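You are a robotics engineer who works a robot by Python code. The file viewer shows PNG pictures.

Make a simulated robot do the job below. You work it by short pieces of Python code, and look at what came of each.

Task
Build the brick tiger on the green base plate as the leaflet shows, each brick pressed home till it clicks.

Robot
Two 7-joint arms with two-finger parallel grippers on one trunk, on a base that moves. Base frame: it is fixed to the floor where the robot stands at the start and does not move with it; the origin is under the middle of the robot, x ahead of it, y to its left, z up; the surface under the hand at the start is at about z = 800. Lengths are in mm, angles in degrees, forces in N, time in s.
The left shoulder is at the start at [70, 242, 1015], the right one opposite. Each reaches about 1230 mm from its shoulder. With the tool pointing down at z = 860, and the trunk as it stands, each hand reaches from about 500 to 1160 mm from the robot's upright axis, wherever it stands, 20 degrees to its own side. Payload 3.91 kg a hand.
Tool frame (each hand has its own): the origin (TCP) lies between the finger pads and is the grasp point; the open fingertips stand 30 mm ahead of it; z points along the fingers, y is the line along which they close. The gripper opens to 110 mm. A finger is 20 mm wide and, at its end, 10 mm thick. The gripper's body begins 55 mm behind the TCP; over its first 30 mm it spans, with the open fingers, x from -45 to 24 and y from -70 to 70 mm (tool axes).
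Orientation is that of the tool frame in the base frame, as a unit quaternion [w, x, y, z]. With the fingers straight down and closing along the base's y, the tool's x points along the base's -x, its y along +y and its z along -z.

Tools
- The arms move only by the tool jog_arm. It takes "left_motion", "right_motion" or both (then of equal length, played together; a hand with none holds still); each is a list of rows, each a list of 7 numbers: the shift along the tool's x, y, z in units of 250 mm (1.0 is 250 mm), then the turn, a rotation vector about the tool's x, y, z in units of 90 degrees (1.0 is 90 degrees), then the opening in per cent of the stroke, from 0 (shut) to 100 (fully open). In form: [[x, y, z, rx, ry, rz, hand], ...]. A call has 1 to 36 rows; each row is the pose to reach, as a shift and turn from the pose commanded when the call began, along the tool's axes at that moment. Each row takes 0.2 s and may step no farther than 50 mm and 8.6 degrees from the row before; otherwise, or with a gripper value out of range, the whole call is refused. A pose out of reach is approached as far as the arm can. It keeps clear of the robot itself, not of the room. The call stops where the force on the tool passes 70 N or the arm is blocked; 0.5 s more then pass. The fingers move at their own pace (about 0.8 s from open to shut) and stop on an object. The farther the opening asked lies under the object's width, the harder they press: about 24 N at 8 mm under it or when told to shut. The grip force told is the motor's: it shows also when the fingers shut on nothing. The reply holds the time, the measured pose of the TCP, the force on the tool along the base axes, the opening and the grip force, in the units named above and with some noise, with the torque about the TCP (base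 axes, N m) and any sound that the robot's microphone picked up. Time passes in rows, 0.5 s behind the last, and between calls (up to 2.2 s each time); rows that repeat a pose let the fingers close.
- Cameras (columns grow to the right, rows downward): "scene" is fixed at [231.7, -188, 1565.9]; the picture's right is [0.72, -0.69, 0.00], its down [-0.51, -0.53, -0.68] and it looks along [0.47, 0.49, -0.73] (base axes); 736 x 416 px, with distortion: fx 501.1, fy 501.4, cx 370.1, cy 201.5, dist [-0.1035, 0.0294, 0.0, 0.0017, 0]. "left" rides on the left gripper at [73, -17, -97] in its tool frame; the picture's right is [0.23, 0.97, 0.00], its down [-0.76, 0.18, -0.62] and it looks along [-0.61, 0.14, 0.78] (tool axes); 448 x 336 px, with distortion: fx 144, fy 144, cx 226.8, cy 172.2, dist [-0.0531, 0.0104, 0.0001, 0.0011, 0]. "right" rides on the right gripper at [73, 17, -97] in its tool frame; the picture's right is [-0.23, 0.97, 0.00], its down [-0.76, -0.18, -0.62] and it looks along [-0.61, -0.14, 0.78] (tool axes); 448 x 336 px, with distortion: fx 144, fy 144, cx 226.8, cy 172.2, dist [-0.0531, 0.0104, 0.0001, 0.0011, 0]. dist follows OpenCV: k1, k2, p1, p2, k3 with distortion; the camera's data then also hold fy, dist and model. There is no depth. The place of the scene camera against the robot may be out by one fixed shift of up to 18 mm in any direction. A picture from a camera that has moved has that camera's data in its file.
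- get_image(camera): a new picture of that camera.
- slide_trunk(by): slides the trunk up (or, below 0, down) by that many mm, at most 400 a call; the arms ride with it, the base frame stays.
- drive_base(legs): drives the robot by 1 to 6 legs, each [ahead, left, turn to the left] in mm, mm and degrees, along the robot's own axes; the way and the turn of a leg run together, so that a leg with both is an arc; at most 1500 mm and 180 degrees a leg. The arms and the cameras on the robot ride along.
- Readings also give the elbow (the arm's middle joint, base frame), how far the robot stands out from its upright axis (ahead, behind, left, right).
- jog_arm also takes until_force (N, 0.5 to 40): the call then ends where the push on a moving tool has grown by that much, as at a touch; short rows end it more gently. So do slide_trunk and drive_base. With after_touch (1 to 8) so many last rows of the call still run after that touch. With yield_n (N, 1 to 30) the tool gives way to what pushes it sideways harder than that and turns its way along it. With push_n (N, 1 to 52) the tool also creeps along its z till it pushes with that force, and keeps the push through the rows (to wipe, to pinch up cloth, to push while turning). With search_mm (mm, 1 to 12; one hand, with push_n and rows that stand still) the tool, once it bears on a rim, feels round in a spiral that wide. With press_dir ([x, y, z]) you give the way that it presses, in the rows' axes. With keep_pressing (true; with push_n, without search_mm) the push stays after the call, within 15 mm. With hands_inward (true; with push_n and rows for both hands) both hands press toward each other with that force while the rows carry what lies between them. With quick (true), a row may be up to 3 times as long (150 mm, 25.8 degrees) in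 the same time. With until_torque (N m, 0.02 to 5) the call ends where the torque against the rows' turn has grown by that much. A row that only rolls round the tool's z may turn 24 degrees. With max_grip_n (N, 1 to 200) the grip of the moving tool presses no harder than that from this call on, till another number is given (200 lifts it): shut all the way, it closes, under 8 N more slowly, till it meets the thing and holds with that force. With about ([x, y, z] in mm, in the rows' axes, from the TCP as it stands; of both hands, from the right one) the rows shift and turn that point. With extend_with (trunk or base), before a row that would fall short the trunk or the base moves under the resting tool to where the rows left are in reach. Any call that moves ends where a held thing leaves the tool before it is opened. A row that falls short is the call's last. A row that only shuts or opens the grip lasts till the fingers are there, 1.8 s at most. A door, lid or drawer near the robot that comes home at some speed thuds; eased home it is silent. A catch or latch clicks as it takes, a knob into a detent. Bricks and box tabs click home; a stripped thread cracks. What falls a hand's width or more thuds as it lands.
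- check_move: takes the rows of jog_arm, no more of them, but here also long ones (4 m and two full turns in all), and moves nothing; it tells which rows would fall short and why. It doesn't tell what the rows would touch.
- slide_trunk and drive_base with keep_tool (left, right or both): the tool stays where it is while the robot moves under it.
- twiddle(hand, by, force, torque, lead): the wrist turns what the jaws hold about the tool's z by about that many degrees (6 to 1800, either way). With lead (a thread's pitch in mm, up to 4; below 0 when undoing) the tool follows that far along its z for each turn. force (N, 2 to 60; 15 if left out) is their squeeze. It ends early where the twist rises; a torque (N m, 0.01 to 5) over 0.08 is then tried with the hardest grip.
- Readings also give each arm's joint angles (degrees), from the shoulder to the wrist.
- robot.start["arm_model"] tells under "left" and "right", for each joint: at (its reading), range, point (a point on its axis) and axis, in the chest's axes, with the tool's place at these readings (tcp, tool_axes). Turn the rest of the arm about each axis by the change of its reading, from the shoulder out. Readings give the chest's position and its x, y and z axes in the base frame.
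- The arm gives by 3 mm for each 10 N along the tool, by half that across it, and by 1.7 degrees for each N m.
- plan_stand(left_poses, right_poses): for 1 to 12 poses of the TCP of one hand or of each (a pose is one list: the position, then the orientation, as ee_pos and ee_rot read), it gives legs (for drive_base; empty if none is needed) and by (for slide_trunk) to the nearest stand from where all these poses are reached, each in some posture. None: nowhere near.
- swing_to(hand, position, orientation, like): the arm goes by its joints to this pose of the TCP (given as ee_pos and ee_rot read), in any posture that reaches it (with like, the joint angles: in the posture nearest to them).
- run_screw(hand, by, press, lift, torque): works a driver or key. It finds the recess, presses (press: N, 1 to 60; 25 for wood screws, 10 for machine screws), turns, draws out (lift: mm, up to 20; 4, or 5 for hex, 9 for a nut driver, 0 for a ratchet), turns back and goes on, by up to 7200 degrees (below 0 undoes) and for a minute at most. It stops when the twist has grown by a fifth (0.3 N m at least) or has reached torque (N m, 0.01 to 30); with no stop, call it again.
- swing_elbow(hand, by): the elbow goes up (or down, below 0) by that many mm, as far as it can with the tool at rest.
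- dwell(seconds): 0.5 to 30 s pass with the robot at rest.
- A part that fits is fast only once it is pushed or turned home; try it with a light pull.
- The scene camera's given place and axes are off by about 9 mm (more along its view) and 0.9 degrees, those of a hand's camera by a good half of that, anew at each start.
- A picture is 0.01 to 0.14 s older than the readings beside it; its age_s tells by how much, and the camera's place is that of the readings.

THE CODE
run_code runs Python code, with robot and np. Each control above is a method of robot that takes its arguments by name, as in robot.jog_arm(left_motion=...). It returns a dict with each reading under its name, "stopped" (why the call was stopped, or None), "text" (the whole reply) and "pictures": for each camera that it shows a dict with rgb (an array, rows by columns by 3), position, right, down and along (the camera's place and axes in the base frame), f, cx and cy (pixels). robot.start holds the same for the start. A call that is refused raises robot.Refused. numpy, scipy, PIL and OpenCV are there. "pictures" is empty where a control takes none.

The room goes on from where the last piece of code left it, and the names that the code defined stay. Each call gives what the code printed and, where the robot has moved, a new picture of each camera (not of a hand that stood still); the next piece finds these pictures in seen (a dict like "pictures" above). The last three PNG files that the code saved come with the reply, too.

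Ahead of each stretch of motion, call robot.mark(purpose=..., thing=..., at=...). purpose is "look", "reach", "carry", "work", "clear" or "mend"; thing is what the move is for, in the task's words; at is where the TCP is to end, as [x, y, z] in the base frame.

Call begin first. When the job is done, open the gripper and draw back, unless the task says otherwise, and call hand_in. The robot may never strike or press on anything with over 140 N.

Request:
begin()

```text
The code runs in /workdir/runs/start0.
time_s: 0.0
left_ee_pos: [677.5, 540.4, 1077.0]
left_ee_rot: [-0.001, 0.0, 1.0, 0.0]
left_force: [-0.2, -0.5, 0.5]
left_torque: [0.0, -0.02, -0.02]
left_gripper_width: 110.2
left_finger_force: 0.0
left_joint angles: [97.3, 71.7, -69.9, 101.9, 98.0, -115.5, 32.3]
left_elbow: [268.9, 745.8, 1056.3]
right_ee_pos: [739.4, 23.0, 1144.2]
right_ee_rot: [0.0, -0.001, 1.0, -0.001]
right_force: [0.6, -0.1, -0.5]
right_torque: [-0.01, -0.05, 0.01]
right_gripper_width: 110.1
right_finger_force: 0.2
right_joint angles: [100.0, 21.0, -67.4, 91.6, -79.3, 115.3, -105.1]
right_elbow: [578.3, -404.6, 1121.0]
trunk travel left (down, up): [-460.0, 480.0]
robot x, y, heading: [-0.1, 2.1, 0.2]
stands out: [796.0, 270.0, 835.0, 492.0]
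chest position: [9.6, 3.4, 1014.7]
chest axes: [[1.0, 0.0, -0.0093], [0.0, 1.0, -0.0036], [0.0093, 0.0036, 1.0]]
at 0 s; pictures: scene, right, left
```

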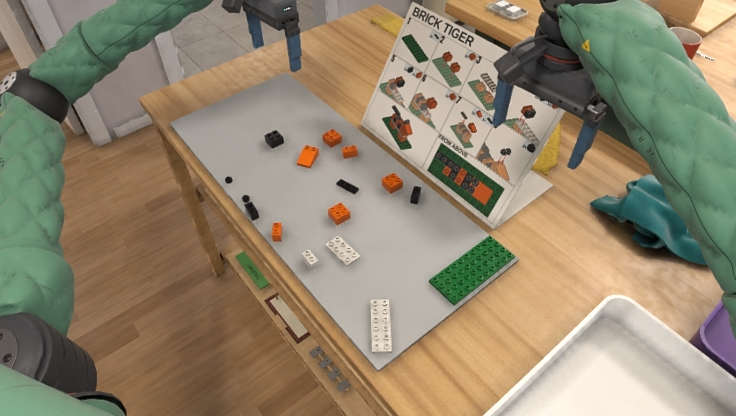

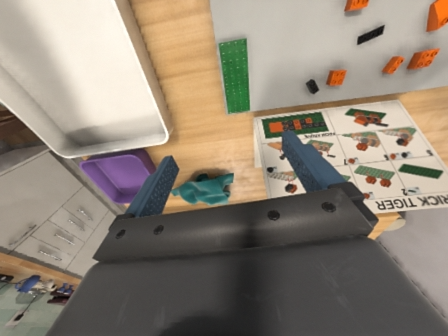

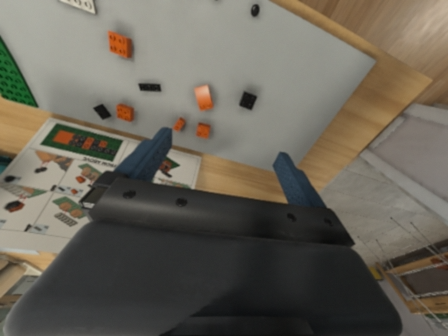

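```python
from PIL import Image
import cv2, os
print(os.getcwd())
S=robot.start
print(S.keys())
for k,v in S['pictures'].items():
    print(k,{a:(b if a!='rgb' else b.shape) for a,b in v.items()})
print(S['arm_model'])
def crop(p,box,scale,name,interp=Image.LANCZOS):
    rgb=p['rgb'] if isinstance(p,dict) else p
    im=Image.fromarray(np.asarray(rgb).astype(np.uint8)).crop(box)
    im=im.resize((int(im.width*scale),int(im.height*scale)),interp)
    im.save(name)
crop(S['pictures']['scene'],(350,0,580,230),5,'leaf.png')
crop(S['pictures']['scene'],(200,100,540,370),4,'bricks.png')
```

```text
/workdir/runs/start0
dict_keys(['stopped', 'text', 'time_s', 'left_ee_pos', 'left_ee_rot', 'left_force', 'left_torque', 'left_gripper_width', 'left_finger_force', 'left_joint angles', 'left_elbow', 'right_ee_pos', 'right_ee_rot', 'right_force', 'right_torque', 'right_gripper_width', 'right_finger_force', 'right_joint angles', 'right_elbow', 'trunk travel left (down, up)', 'robot x, y, heading', 'stands out', 'chest position', 'chest axes', 'pictures', 'arm_model'])
scene {'position': array([ 231.7, -188. , 1565.9]), 'right': array([ 0.7196, -0.6944,  0.    ]), 'down': array([-0.5095, -0.5279, -0.6795]), 'along': array([ 0.4719,  0.489 , -0.7336]), 'f': 501.1, 'cx': 370.1, 'cy': 201.5, 'fy': 501.4, 'dist': array([-0.1035,  0.0294,  0.    ,  0.0017,  0.    ]), 'model': 'radial', 'age_s': 0.11, 'rgb': (416, 736, 3)}
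right {'position': array([ 665.8,   40.2, 1240.5]), 'right': array([ 2.272e-01,  9.738e-01, -9.000e-04]), 'down': array([ 0.7615, -0.1771,  0.6235]), 'along': array([ 0.607 , -0.1423, -0.7818]), 'f': 144.0, 'cx': 226.8, 'cy': 172.2, 'fy': 144.0, 'dist': array([-0.0531,  0.0104,  0.0001,  0.0011,  0.    ]), 'model': 'radial', 'age_s': 0.041, 'rgb': (336, 448, 3)}
left {'position': array([ 606.4,  523.2, 1175.9]), 'right': array([-2.286e-01,  9.735e-01, -4.000e-04]), 'down': array([0.7621, 0.1792, 0.6221]), 'along': array([ 0.6057,  0.1419, -0.783 ]), 'f': 144.0, 'cx': 226.8, 'cy': 172.2, 'fy': 144.0, 'dist': array([-0.0531,  0.0104,  0.0001,  0.0011,  0.    ]), 'model': 'radial', 'age_s': 0.029, 'rgb': (336, 448, 3)}
{'left': {'at': [97.27, 71.69, -69.94, 101.87, 97.99, -115.49, 32.34], 'range': [[-66.0, 170.0], [-23.0, 147.0], [-147.0, 147.0], [2.0, 144.0], [-164.0, 164.0], [-115.0, 115.0], [-172.0, 172.0]], 'point': [[60.5, 152.2, 1.9], [60.5, 238.9, 2.2], [111.0, 392.9, 9.6], [259.9, 741.2, 44.2], [398.2, 695.8, 119.7], [654.5, 530.9, 269.2], [655.5, 531.3, 214.2]], 'axis': [[0.0, -1.0, -0.0036], [-0.1358, -0.0036, 0.9907], [-0.3113, -0.9492, -0.0461], [0.4501, -0.1046, -0.8868], [-0.755, 0.4857, -0.4405], [-0.5347, -0.8449, -0.015], [-0.0176, -0.0066, 0.9998]], 'slides': [False, False, False, False, False, False, False], 'tcp': [657.9, 532.2, 79.3], 'tool_axes': [[-0.9998, -0.0001, -0.0176], [-0.0002, 1.0, 0.0066], [0.0176, 0.0066, -0.9998]]}, 'right': {'at': [100.04, 20.99, -67.43, 91.63, -79.3, 115.27, -105.14], 'range': [[-66.0, 170.0], [-23.0, 147.0], [-147.0, 147.0], [2.0, 144.0], [-164.0, 164.0], [-115.0, 115.0], [-172.0, 172.0]], 'point': [[60.5, -159.5, 0.7], [60.5, -246.1, 0.4], [209.4, -304.4, 28.0], [566.3, -408.3, 108.8], [637.1, -281.6, 185.2], [714.7, 13.8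, 333.3], [715.7, 14.2, 278.3]], 'axis': [[0.0, -1.0, -0.0036], [0.1836, 0.0035, -0.983], [0.9178, -0.3588, 0.1701], [-0.3047, -0.3616, 0.8812], [0.2285, 0.8704, 0.4362], [-0.9651, 0.2612, -0.0158], [0.0179, 0.0058, -0.9998]], 'slides': [False, False, False, False, False, False, False], 'tcp': [718.1, 14.9, 143.3], 'tool_axes': [[-0.9998, 0.0001, -0.0179], [0.0, 1.0, 0.0058], [0.0179, 0.0058, -0.9998]]}}
at 0 s; pictures: leaf.png, bricks.png
```

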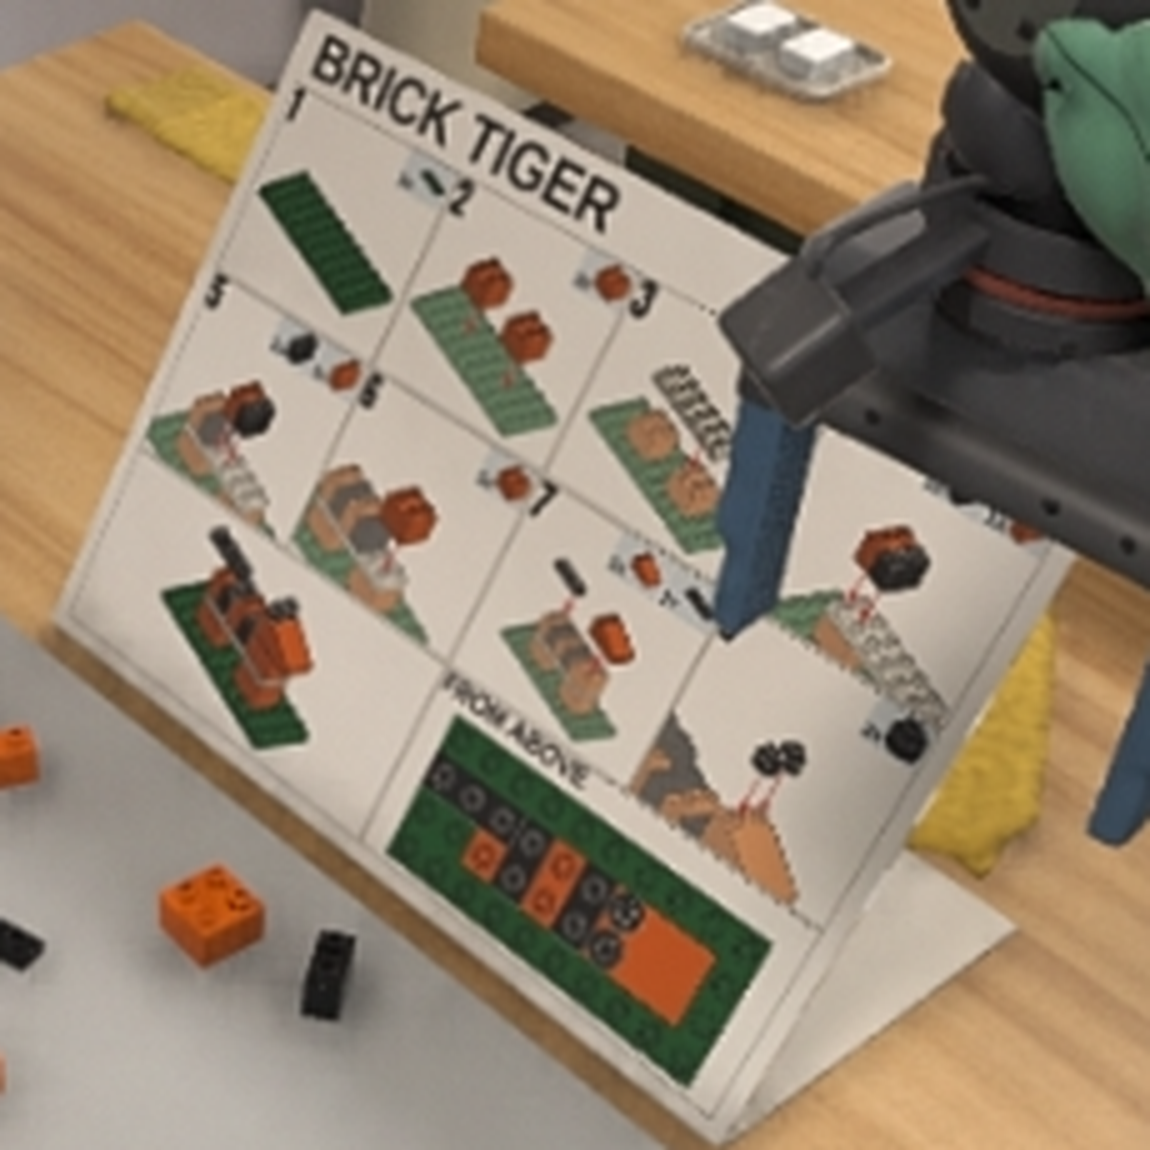

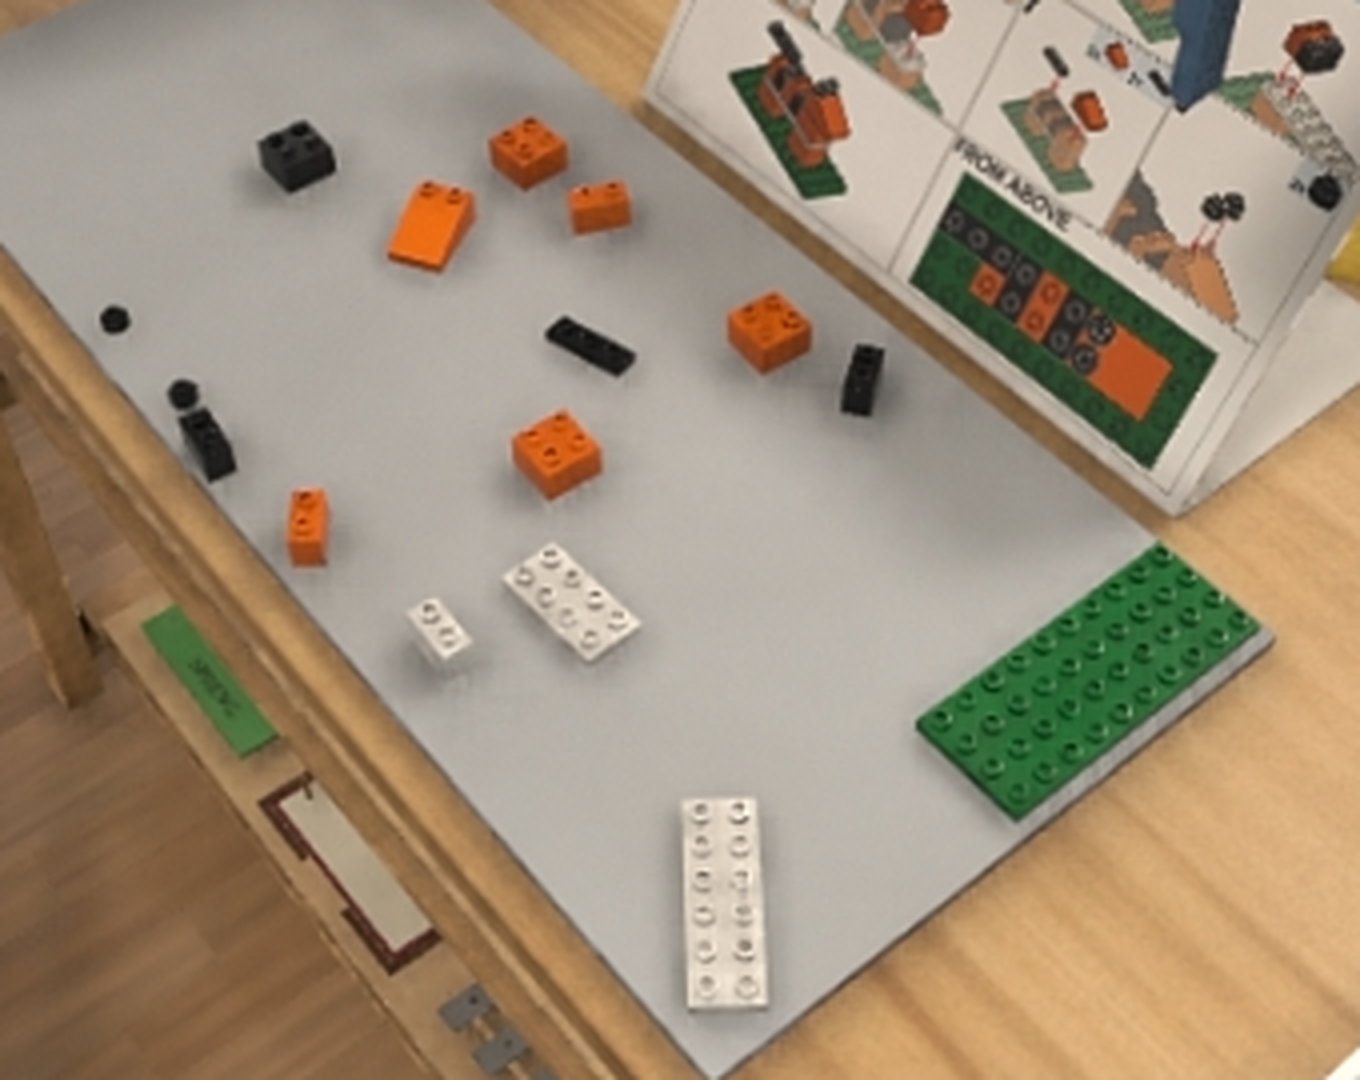

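```python
from scipy.spatial.transform import Rotation as Rot
def avg(cam,n=8):
    ps=[robot.get_image(camera=cam) for _ in range(n)]
    ps=[p['pictures'][cam] if 'pictures' in p else p for p in ps]
    q=dict(ps[-1]); q['rgb']=np.mean([p['rgb'].astype(float) for p in ps],0)
    for k in ('position','right','down','along'): q[k]=np.mean([p[k] for p in ps],0)
    return q
def K(p): return np.array([[p['f'],0,p['cx']],[0,p['fy'],p['cy']],[0,0,1]])
def Rm(p):
    M=np.array([p['right'],p['down'],p['along']]); u,s,vt=np.linalg.svd(M); return u@vt
def proj(p,X):
    X=np.asarray(X,float); sh=X.shape[:-1]
    c=(X.reshape(-1,3)-p['position'])@Rm(p).T
    x=c[:,0]/c[:,2]; y=c[:,1]/c[:,2]
    k1,k2,p1,p2,k3=p['dist']; r2=x*x+y*y
    d=1+k1*r2+k2*r2*r2+k3*r2**3
    xd=x*d+2*p1*x*y+p2*(r2+2*x*x); yd=y*d+p1*(r2+2*y*y)+2*p2*x*y
    return np.stack([xd*p['f']+p['cx'],yd*p['fy']+p['cy']],-1).reshape(sh+(2,))
def ray(p,uv):
    uv=np.asarray(uv,float).reshape(-1,1,2)
    n=cv2.undistortPointsIter(uv,K(p),np.asarray(p['dist'],float),None,None,(cv2.TERM_CRITERIA_COUNT|cv2.TERM_CRITERIA_EPS,100,1e-9)).reshape(-1,2)
    d=np.c_[n,np.ones(len(n))]@Rm(p)
    return d/np.linalg.norm(d,axis=1)[:,None]
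def onz(p,uv,z):
    d=ray(p,uv); t=(z-p['position'][2])/d[:,2]
    return p['position']+d*t[:,None]
def plane_img(p,o,ex,ey,w,h,res):
    j,i=np.meshgrid(np.arange(int(w/res))*res,np.arange(int(h/res))*res)
    X=np.asarray(o,float)+j[...,None]*np.asarray(ex,float)+i[...,None]*np.asarray(ey,float)
    uv=proj(p,X).astype(np.float32)
    return np.clip(cv2.remap(np.asarray(p['rgb'],np.float32),uv[...,0],uv[...,1],cv2.INTER_CUBIC),0,255)
def save(a,name): Image.fromarray(np.clip(a,0,255).astype(np.uint8)).save(name)
r=robot.get_image(camera='scene'); print(r.keys())
sc0=avg('scene',12); l0=avg('left',8); r0=avg('right',8)
print(onz(sc0,[(429.5,281),(454,305),(515,256),(489.5,235.5)],805))
print(onz(sc0,[(378.5,370),(518.5,259),(171,123),(291,73)],800))
print(onz(sc0,[(361,125),(494,228)],800))
crop(r0,(200,0,448,230),5,'r.png')
crop(l0,(0,0,280,260),4.5,'l.png')
save(plane_img(sc0,(1000,760,805),(0,-1,0),(-1,0,0),780,520,0.6),'top.png')
```

```text
dict_keys(['stopped', 'text', 'taken', 'pictures'])
[[662.29282953 103.43221698 805.        ]
 [655.4427277   40.14898023 805.        ]
 [820.90853807  27.26524134 805.        ]
 [826.25781045  91.67714835 805.        ]]
[[478.40155345  48.49412461 800.        ]
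 [823.70757428  19.8287265  800.        ]
 [551.85320014 859.7396016  800.        ]
 [903.06675386 823.28146515 800.        ]]
[[884.44690726 520.37099655 800.        ]
 [852.22519326  98.86792212 800.        ]]
at 0 s; pictures: r.png, l.png, top.png
```

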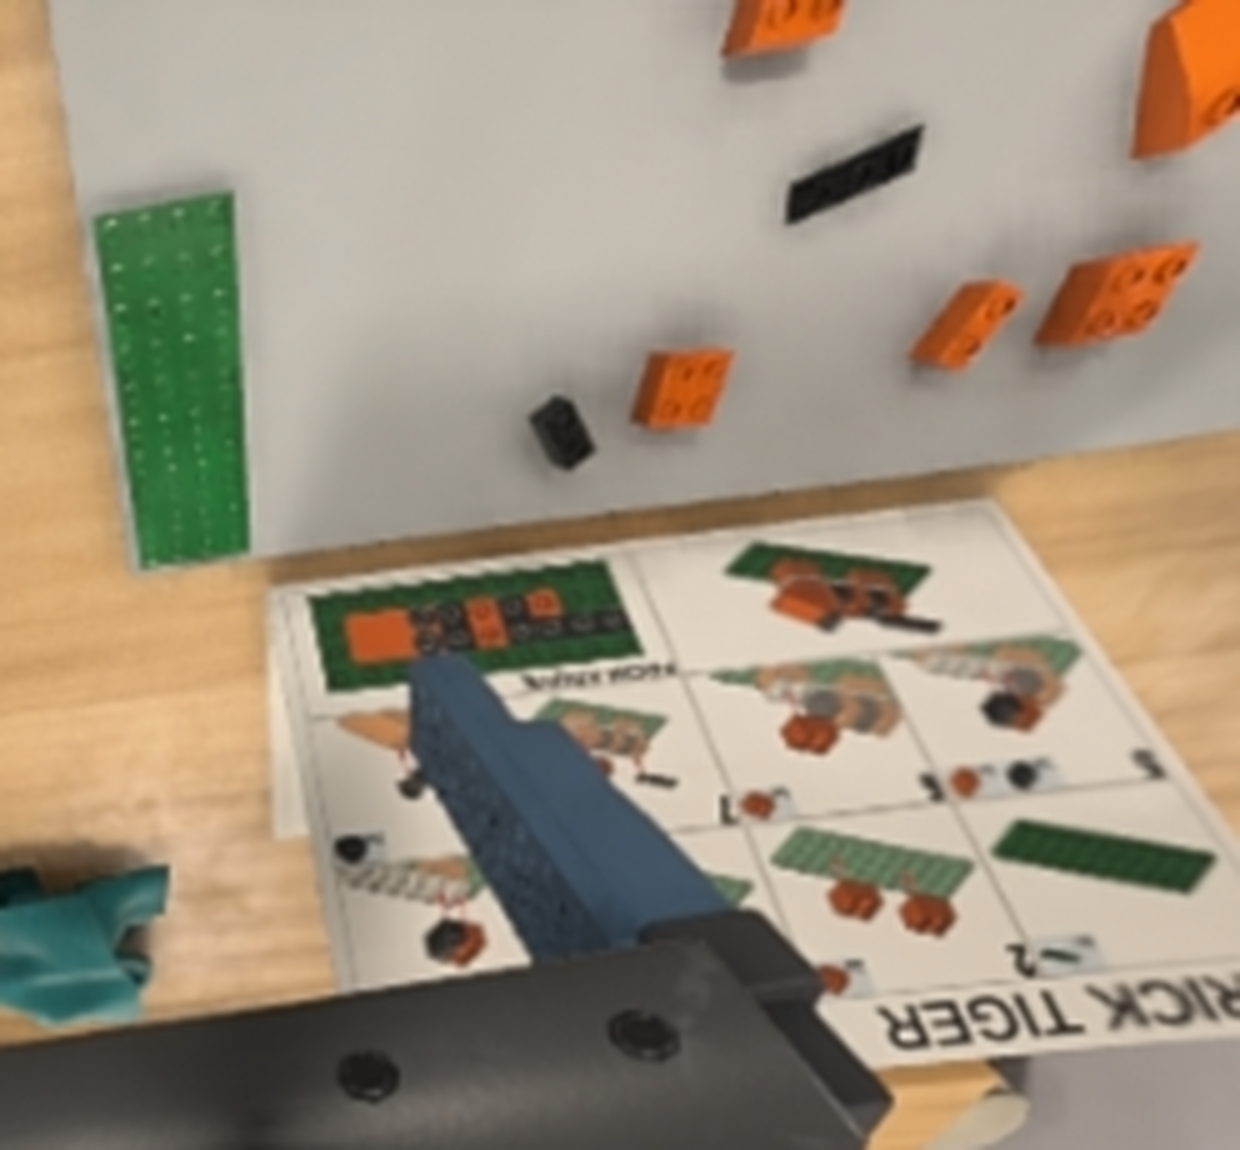

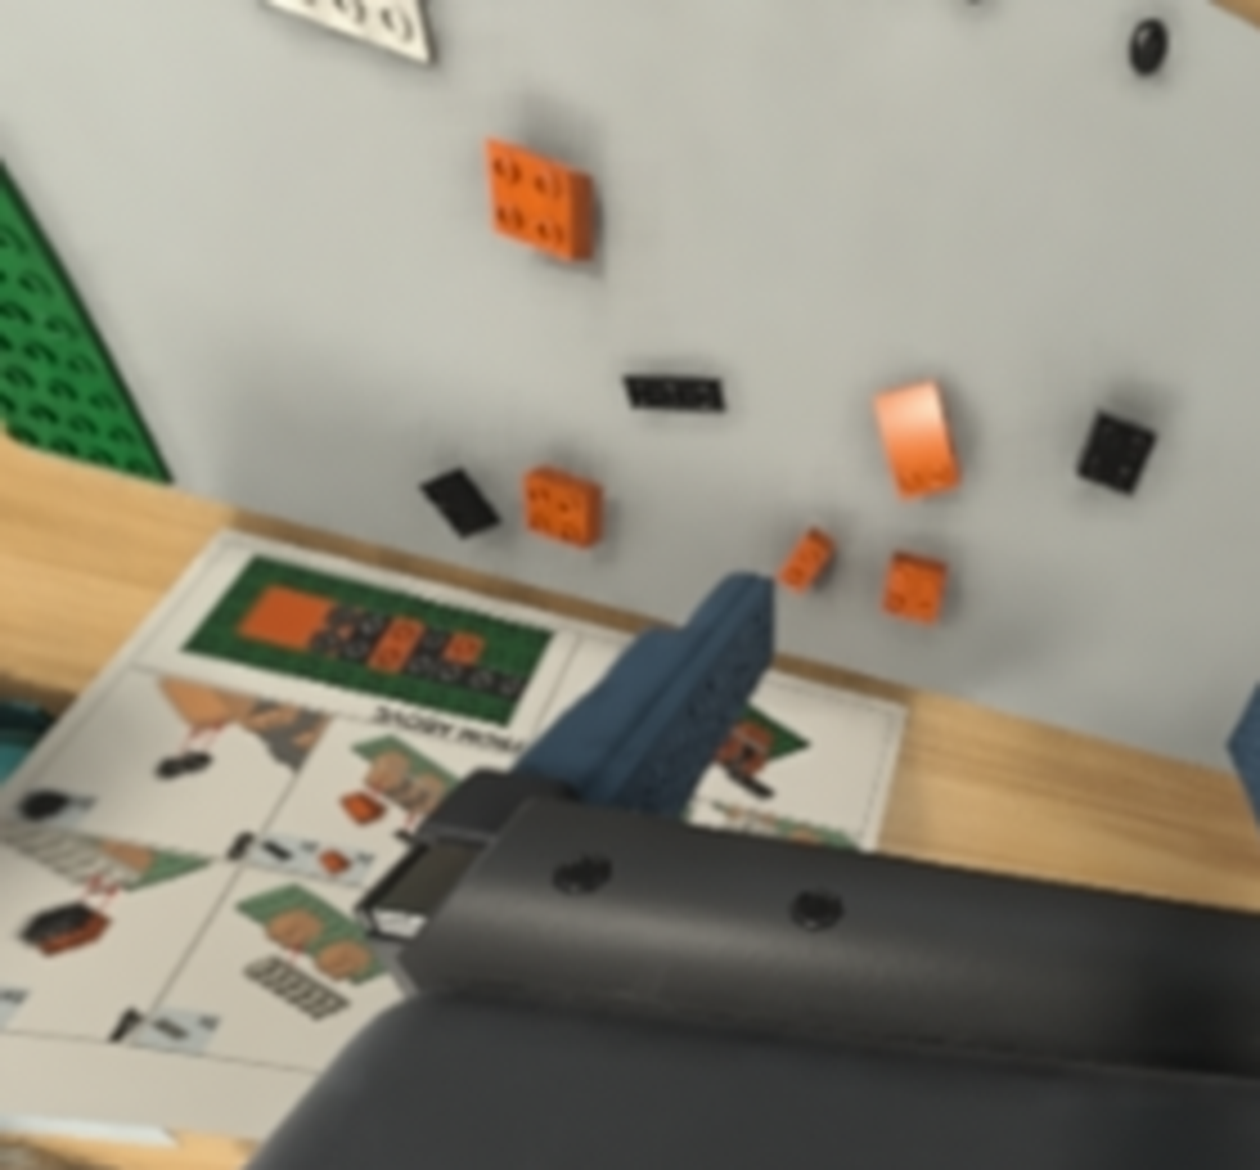

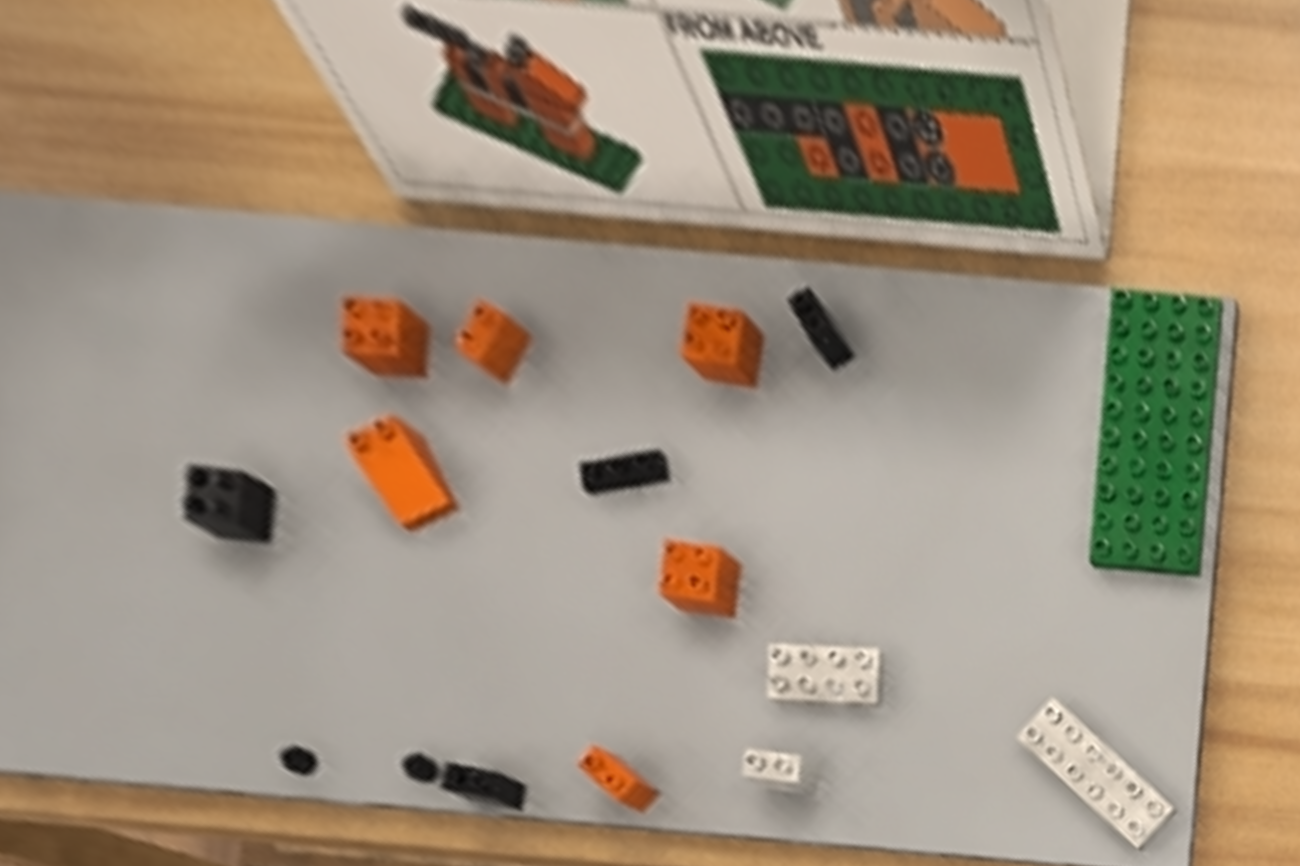

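```python
def und(p,uv):
    d=ray(p,uv)@Rm(p).T
    return d[:,:2]/d[:,2:]
def rectify(p,uvs,dst,W,H):
    Hm,_=cv2.findHomography(np.array(dst,float),und(p,uvs))
    j,i=np.meshgrid(np.arange(W),np.arange(H))
    q=np.stack([j,i,np.ones_like(j)],-1)@Hm.T
    q=q/q[...,2:]
    X=p['position']+q@Rm(p)
    uv=proj(p,X).astype(np.float32)
    return np.clip(cv2.remap(np.asarray(p['rgb'],np.float32),uv[...,0],uv[...,1],cv2.INTER_LANCZOS4),0,255)
# leaflet plane
A=onz(sc0,[(350+52/5-.5,622/5-.5),(350+718/5-.5,1145/5-.5)],800)
ex=(A[1]-A[0]); W=np.linalg.norm(ex); ex/=W
d=ray(sc0,[(350+312/5-.5,8/5-.5)])[0]
t=((A[0]-sc0['position'])@ex)/(d@ex); TL=sc0['position']+t*d
ey=A[0]-TL; H=np.linalg.norm(ey); ey/=H
print(A,TL,W,H,ey)
LEAF=(TL,ex,ey,W,H)
save(plane_img(sc0,TL,ex,ey,W,H,0.28),'leaf.png')
save(plane_img(r0,TL-10*ex-10*ey,ex,ey,W+20,H+20,0.35),'leafr.png')
save(plane_img(l0,TL-10*ex-10*ey,ex,ey,W+20,H+20,0.35),'leafl.png')
```

```text
[[885.45034577 525.35645489 800.        ]
 [849.8683756   99.34950891 800.        ]] [1035.6669781   512.80970235 1068.7723908 ] 427.49034448825165 308.15751765286245 [-0.48746704  0.04071539 -0.87219158]
at 0 s; pictures: leaf.png, leafr.png, leafl.png
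```

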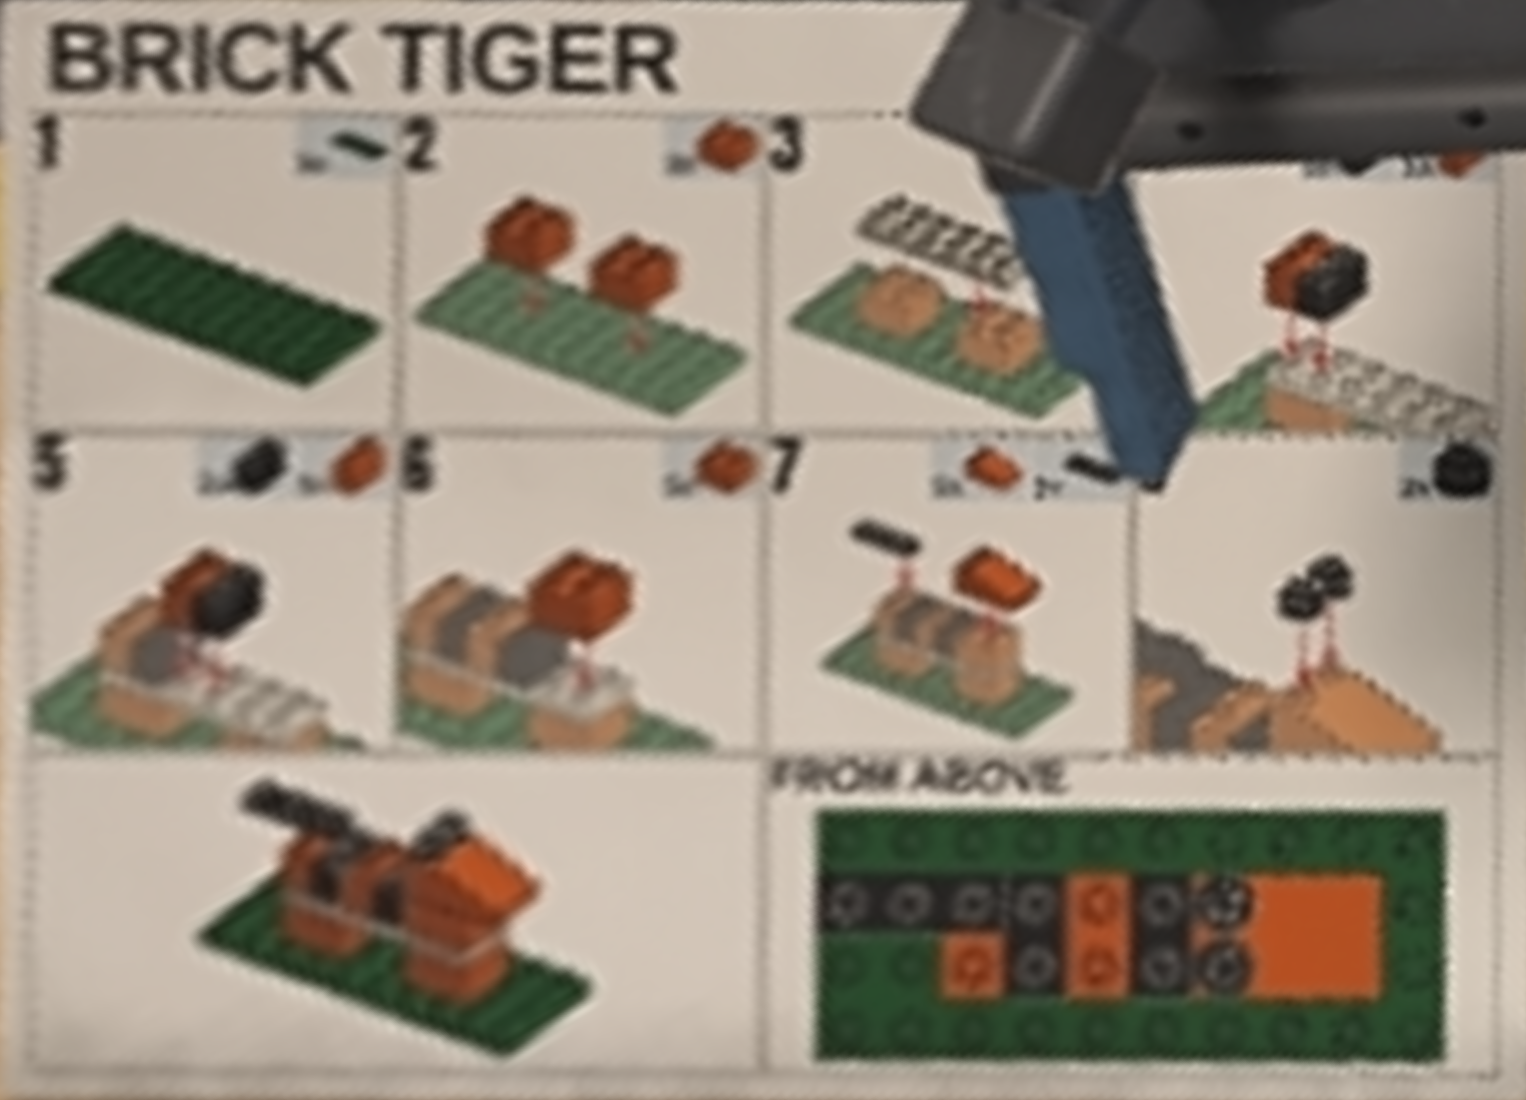

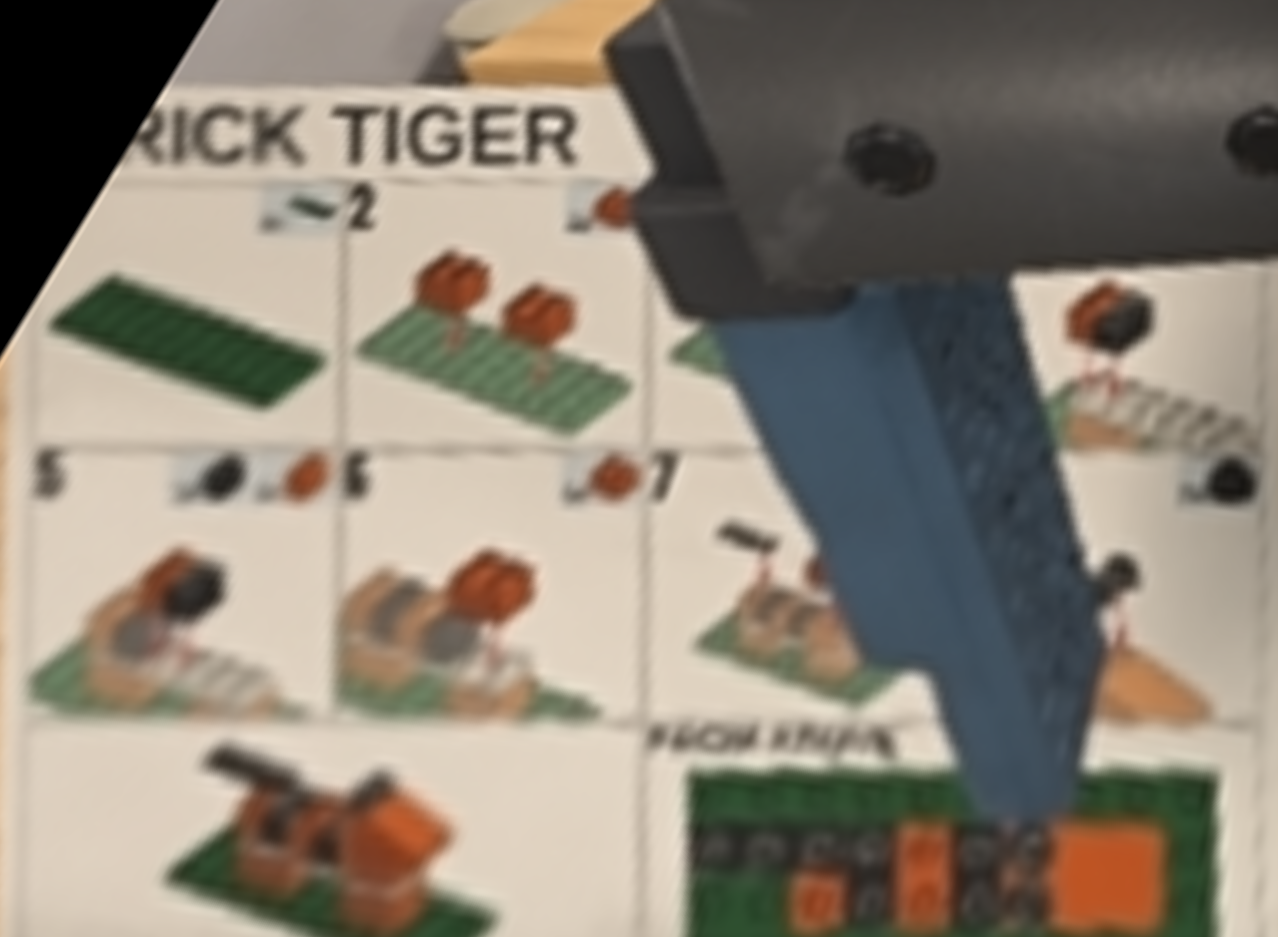

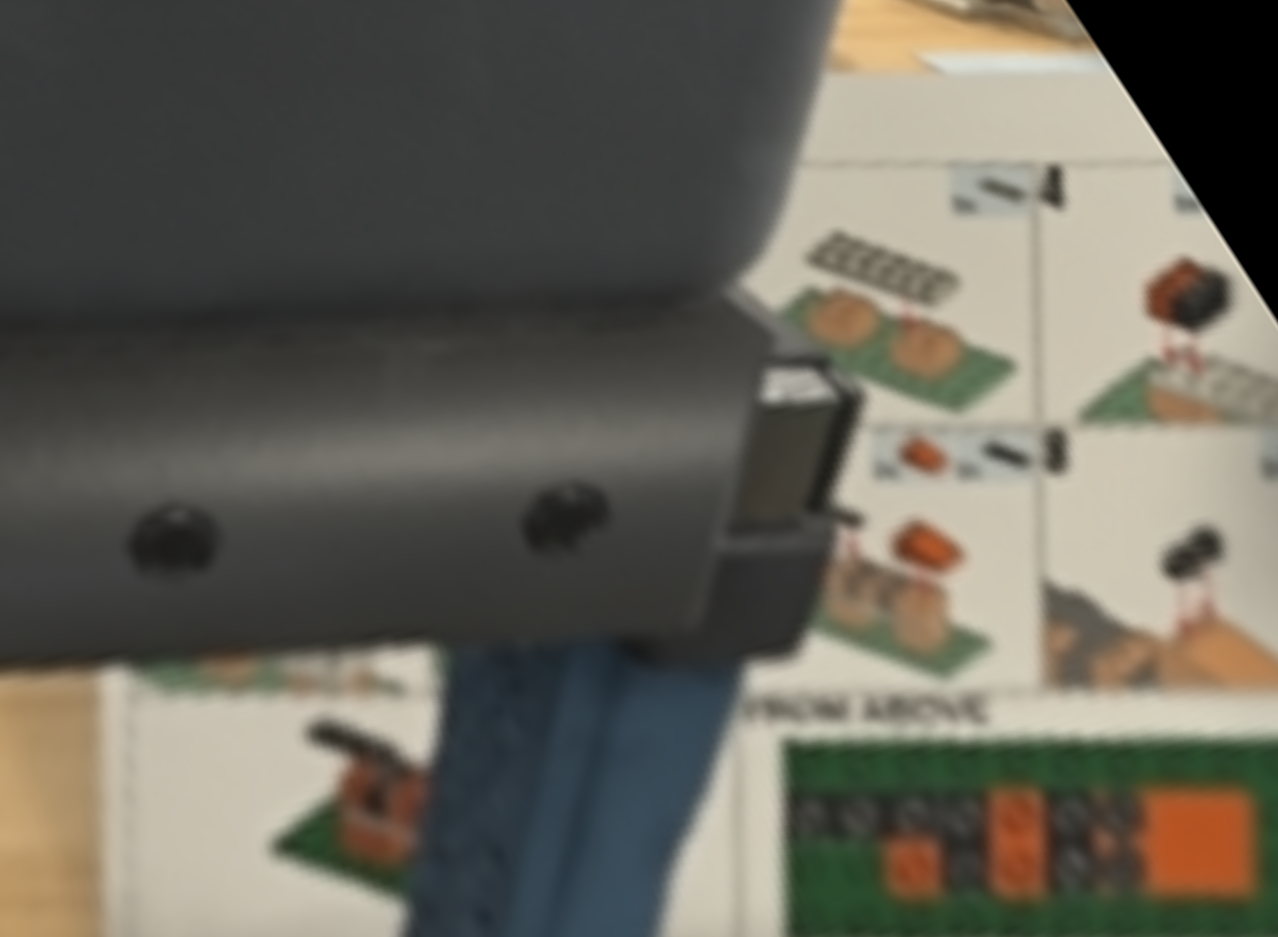

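```python
import time
from scipy.optimize import least_squares
from scipy import ndimage as ndi
P=16.0; HB=19.2; HP=6.4; SH=3.4; SR=4.8; GAP=0.15
def subdiv(poly,step=12):
    out=[]
    for a,b in zip(poly,np.roll(poly,-1,0)):
        n=max(1,int(np.ceil(np.linalg.norm(b-a)/step)))
        out+= [a+(b-a)*k/n for k in range(n)]
    return np.array(out)
def circ(x,y,z,r,n=20):
    a=np.arange(n)*2*np.pi/n
    return np.c_[x+r*np.cos(a),y+r*np.sin(a),np.full(n,z)]
def model(kind,nx=1,ny=1,h=HB):
    a=nx*P/2-GAP;b=ny*P/2-GAP; F=[];C=[]
    def f(pts,n,l): F.append((subdiv(np.array(pts,float)),np.array(n,float)/np.linalg.norm(n),l))
    if kind=='box':
        f([(-a,-b,h),(a,-b,h),(a,b,h),(-a,b,h)],(0,0,1),1)
        f([(a,-b,0),(a,b,0),(a,b,h),(a,-b,h)],(1,0,0),2)
        f([(-a,-b,0),(-a,b,0),(-a,b,h),(-a,-b,h)],(-1,0,0),3)
        f([(-a,b,0),(a,b,0),(a,b,h),(-a,b,h)],(0,1,0),4)
        f([(-a,-b,0),(a,-b,0),(a,-b,h),(-a,-b,h)],(0,-1,0),5)
        C=[((i-(nx-1)/2)*P,(j-(ny-1)/2)*P,h,h+SH,SR,6) for i in range(nx) for j in range(ny)]
    elif kind=='slope':  # studs at -x, low end at +x
        m=-a+P; lo=3.4
        f([(-a,-b,h),(m,-b,h),(m,b,h),(-a,b,h)],(0,0,1),1)
        f([(m,-b,h),(a,-b,lo),(a,b,lo),(m,b,h)],(h-lo,0,a-m),8)
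        f([(a,-b,0),(a,b,0),(a,b,lo),(a,-b,lo)],(1,0,0),2)
        f([(-a,-b,0),(-a,b,0),(-a,b,h),(-a,-b,h)],(-1,0,0),3)
        f([(-a,b,0),(a,b,0),(a,b,lo),(m,b,h),(-a,b,h)],(0,1,0),4)
        f([(-a,-b,0),(a,-b,0),(a,-b,lo),(m,-b,h),(-a,-b,h)],(0,-1,0),5)
        C=[(-P,(j-.5)*P,h,h+SH,SR,6) for j in range(2)]
    elif kind=='round':
        C=[(0,0,0,h,a,1),(0,0,h,h+SH,SR,6)]
    return dict(F=F,C=C,a=a,b=b,h=h,kind=kind)
M={'2x2':model('box',2,2),'1x2':model('box',2,1),'base':model('box',10,4,HP),'2x6':model('box',6,2,HP),'2x4':model('box',4,2,HP),'1x3':model('box',3,1,HP),'slope':model('slope',3,2),'eye':model('round',1,1,HP)}
def T_of(x,y,z,yaw,rx=0,ry=0):
    T=np.eye(4); T[:3,:3]=(Rot.from_euler('z',yaw,degrees=True)*Rot.from_rotvec(np.radians([rx,ry,0]))).as_matrix(); T[:3,3]=(x,y,z); return T
def tr(T,X): return np.asarray(X,float)@T[:3,:3].T+T[:3,3]
def fproj(p,X):
    if '_R' not in p: p['_R']=Rm(p)
    c=(X-p['position'])@p['_R'].T
    z=np.maximum(c[...,2],1e-3)
    x=c[...,0]/z; y=c[...,1]/z
    k1,k2,p1,p2,k3=p['dist']; r2=np.minimum(x*x+y*y,9)
    d=1+k1*r2+k2*r2*r2
    return np.stack([(x*d+2*p1*x*y+p2*(r2+2*x*x))*p['f']+p['cx'],(y*d+p1*(r2+2*y*y)+2*p2*x*y)*p['fy']+p['cy']],-1)
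def polys(p,m,T,off=0):
    c=(p['position']-T[:3,3])@T[:3,:3]; out=[]
    for pts,n,l in m['F']:
        if (c-pts[0])@n>0: out.append((fproj(p,tr(T,pts)),l+off))
    if m['C']:
        if 'CP' not in m: m['CP']=np.array([np.r_[circ(x,y,z0,r),circ(x,y,z1,r)] for x,y,z0,z1,r,l in m['C']])
        U=fproj(p,tr(T,m['CP']))
        order=sorted(range(len(m['C'])),key=lambda i:(m['C'][i][2],-np.hypot(m['C'][i][0]-c[0],m['C'][i][1]-c[1])))
        for i in order:
            l=m['C'][i][5]
            out.append((cv2.convexHull(U[i].astype(np.float32))[:,0].astype(float),l+off)); out.append((U[i][20:],l+1+off))
    return out
def overlay(p,items,box,scale,name=None,gamma=1.0,col=(0,255,255)):
    box=[int(v) for v in box]
    im=255*(np.clip(np.asarray(p['rgb'],float),0,255)/255)**gamma
    im=np.array(Image.fromarray(im.astype(np.uint8)).crop(box).resize((int((box[2]-box[0])*scale),int((box[3]-box[1])*scale)),Image.BICUBIC))
    for m,T in items:
        for uv,l in polys(p,m,T):
            if l==6: continue
            q=((uv+.5-box[:2])*scale-.5)*16
            cv2.polylines(im,[np.round(q).astype(np.int32)],True,col,1,cv2.LINE_AA,4)
    if name: save(im,name)
    return im
OB={'base':('base',741,66,-4.4),'Oa':('2x2',647,332,-6),'Ob':('2x2',786,319,-9),'Oc':('2x2',790,519,-3),
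'o1':('1x2',789,455,-28),'k1':('1x2',796,262,28),'slope':('slope',711,513,205),'K':('2x2',692,611,-5),'tail':('1x3',716,383,99),
'w4':('2x4',594,265,89),'w2':('1x2',533,290,84),'w6':('2x6',535,102,47),'o2':('1x2',529,383,52),'k2':('1x2',526,462,80),'e1':('eye',539,506,0),'e2':('eye',543,580,0)}
overlay(sc0,[(M[k],T_of(x,y,803,a)) for k,x,y,a in OB.values()],(210,115,530,365),4.5,'ov.png');
print(os.cpu_count())
```

```text
2
at 0 s; pictures: ov.png
```

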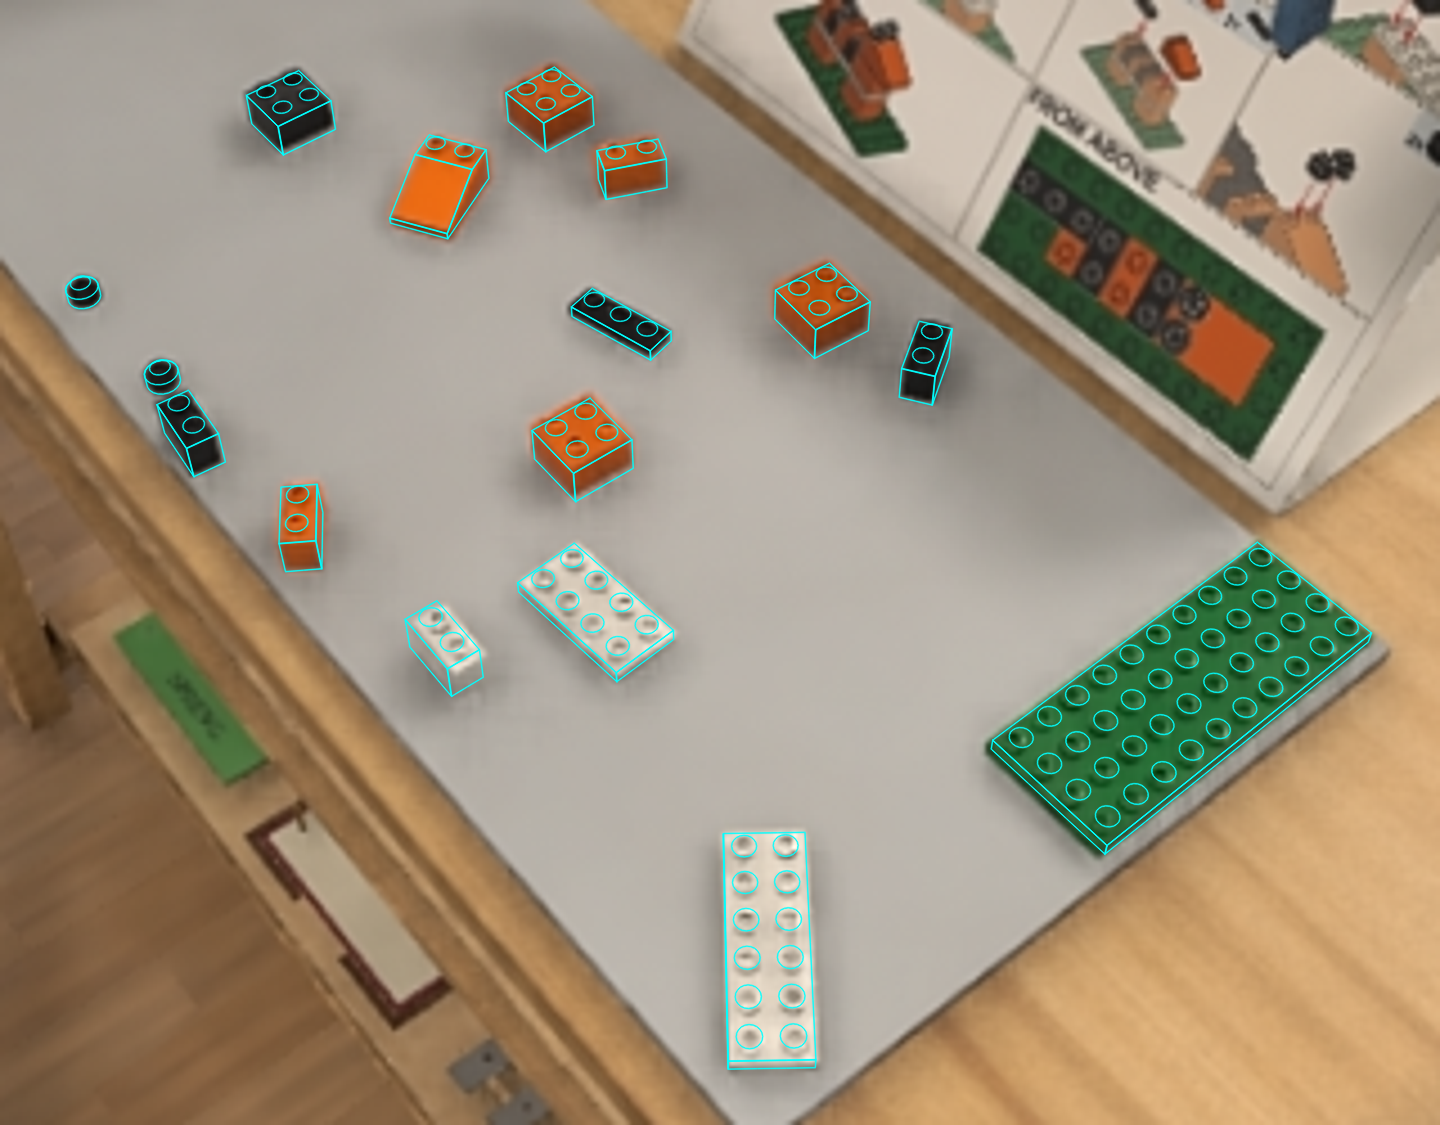

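```python
def render(p,items,box,ss=6,sig=0.7):
    w=box[2]-box[0];h=box[3]-box[1]
    L=np.zeros((h*ss,w*ss),np.uint8)
    for k,(m,T) in enumerate(items):
        for uv,l in polys(p,m,T,k*9):
            q=((uv+.5-box[:2])*ss-.5)*16
            cv2.fillPoly(L,[np.round(q).astype(np.int32)],int(l),cv2.LINE_8,4)
    nl=len(items)*9
    key=(h,w,ss)
    if key not in render.c:
        if len(render.c)>20: render.c.clear()
        render.c[key]=((np.arange(h*ss)//ss)[:,None]*w+(np.arange(w*ss)//ss)[None,:]).ravel()
    cov=np.bincount(L.ravel().astype(np.int64)*(h*w)+render.c[key],minlength=nl*h*w).reshape(nl,h,w).astype(np.float32)/ss**2
    return np.array([cv2.GaussianBlur(c,(0,0),sig) for c in cov])
render.c={}
def fitview(p,itemsf,x0,steps,sig=0.7,margin=3,ss=6,it=8,mask=None,dbg=False,quad=True):
    x=np.array(x0,float); steps=np.array(steps,float); rgb=np.asarray(p['rgb'],float)
    for rep in range(it):
        U=np.concatenate([uv for m,T in itemsf(x) for uv,l in polys(p,m,T)])
        box=np.r_[np.maximum(np.floor(U.min(0))-margin-2,0),np.minimum(np.ceil(U.max(0))+margin+3,rgb.shape[1::-1])].astype(int)
        I=rgb[box[1]:box[3],box[0]:box[2]]
        c0=render(p,itemsf(x),box,ss,sig)
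        mk=ndi.binary_dilation(c0[0]<.5,iterations=margin)
        if mask is not None: mk&=mask[box[1]:box[3],box[0]:box[2]]
        yy,xx=np.nonzero(mk); yy=(yy-yy.mean())/yy.std(); xx=(xx-xx.mean())/xx.std()
        Y=I[mk]; use=[i for i in range(1,len(c0)) if c0[i][mk].sum()>0.5]
        nb=6 if quad else 3
        reg=[]
        for k in range(len(c0)//9):
            ids=[j for j,i in enumerate(use) if i//9==k]
            if not ids: continue
            ar=np.array([c0[use[j]][mk].sum() for j in ids]); ar/=ar.sum()
            for j in ids:
                v=np.zeros(nb+len(use)); v[nb+np.array(ids)]=-ar; v[nb+j]+=1; reg.append(v*0.6)
        reg=np.array(reg)
        def res(c,w):
            b=c[0][mk]
            A=np.c_[np.array([b,b*xx,b*yy,b*xx*xx,b*yy*yy,b*xx*yy][:nb]).T,c[use][:,mk].T]
            Aw=A*w[:,None]
            co=np.linalg.solve(Aw.T@Aw+reg.T@reg+1e-6*np.eye(A.shape[1]),Aw.T@(Y*w[:,None]))
            return (A@co-Y)
        w=np.ones(len(Y)); r_=res(c0,w); e=np.linalg.norm(r_,axis=1); s=max(3*np.median(e),12)
        w=1/np.sqrt(np.maximum(1,e/s)); r_=(res(c0,w)*w[:,None]).ravel()
        J=[]
        for i in range(len(x)):
            d=np.zeros(len(x)); d[i]=steps[i]
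            J.append(((res(render(p,itemsf(x+d),box,ss,sig),w)-res(render(p,itemsf(x-d),box,ss,sig),w))*w[:,None]).ravel()/2)
        J=np.array(J).T
        dx=-np.linalg.lstsq(J,r_,rcond=None)[0]
        dx=dx/max(1,np.abs(dx).max()/5)
        x+=dx*steps
        if np.abs(dx).max()<0.05: break
    return x,np.sqrt(np.mean(r_**2))
def fit3(p,kind,x,y,z,a,sig=0.7,**kw):
    px=np.linalg.norm(np.array([x,y,z])-p['position'])/p['f']*0.3
    if kind=='eye':
        v,e=fitview(p,lambda v:[(M[kind],T_of(v[0],v[1],z,0))],[x,y],[px,px],sig,**kw); return np.r_[v,0],e
    return fitview(p,lambda v:[(M[kind],T_of(v[0],v[1],z,v[2]))],[x,y,a],[px,px,np.degrees(px/M[kind]['a'])],sig,**kw)
np.set_printoptions(precision=2,suppress=True,linewidth=150)
t=time.time()
for sg in (0.4,0.6,0.8): print(sg,fit3(sc0,'2x2',692,611,803,-5,sg))
FS={}
for n,(k,x,y,a) in OB.items():
    FS[n],e=fit3(sc0,k,x,y,803,a,0.55); print(n,FS[n],round(e,1))
print(time.time()-t)
its=[(M[OB[n][0]],T_of(v[0],v[1],803,v[2])) for n,v in FS.items()]
overlay(r0,its,(200,0,448,130),5,'r.png');overlay(l0,its,(0,0,280,150),5,'l.png');
```

```text
0.4 (array([692.65, 613.71,  -7.26]), np.float64(6.954382537815725))
0.6 (array([692.73, 613.74,  -6.54]), np.float64(7.428989452884502))
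0.8 (array([692.68, 613.7 ,  -6.87]), np.float64(8.833508978672402))
base [738.3   66.15  -4.78] 10.3
Oa [647.92 334.27  -6.9 ] 9.2
Ob [786.73 320.9   -9.1 ] 7.4
Oc [791.39 521.1   -3.9 ] 7.6
o1 [788.6  457.28 -28.47] 7.0
k1 [797.18 262.56  30.53] 6.0
slope [711.57 511.96 205.47] 7.4
K [692.63 613.63  -6.88] 6.4
tail [715.85 384.52  99.86] 8.3
w4 [593.97 263.53  87.53] 13.0
w2 [533.84 285.97  82.68] 9.6
w6 [534.29 100.8   47.33] 12.6
o2 [529.56 382.83  49.81] 8.1
k2 [525.02 463.21  78.76] 13.6
e1 [538.75 506.65   0.  ] 13.2
e2 [543.27 579.35   0.  ] 6.6
1.164133071899414
at 0 s; pictures: r.png, l.png
```

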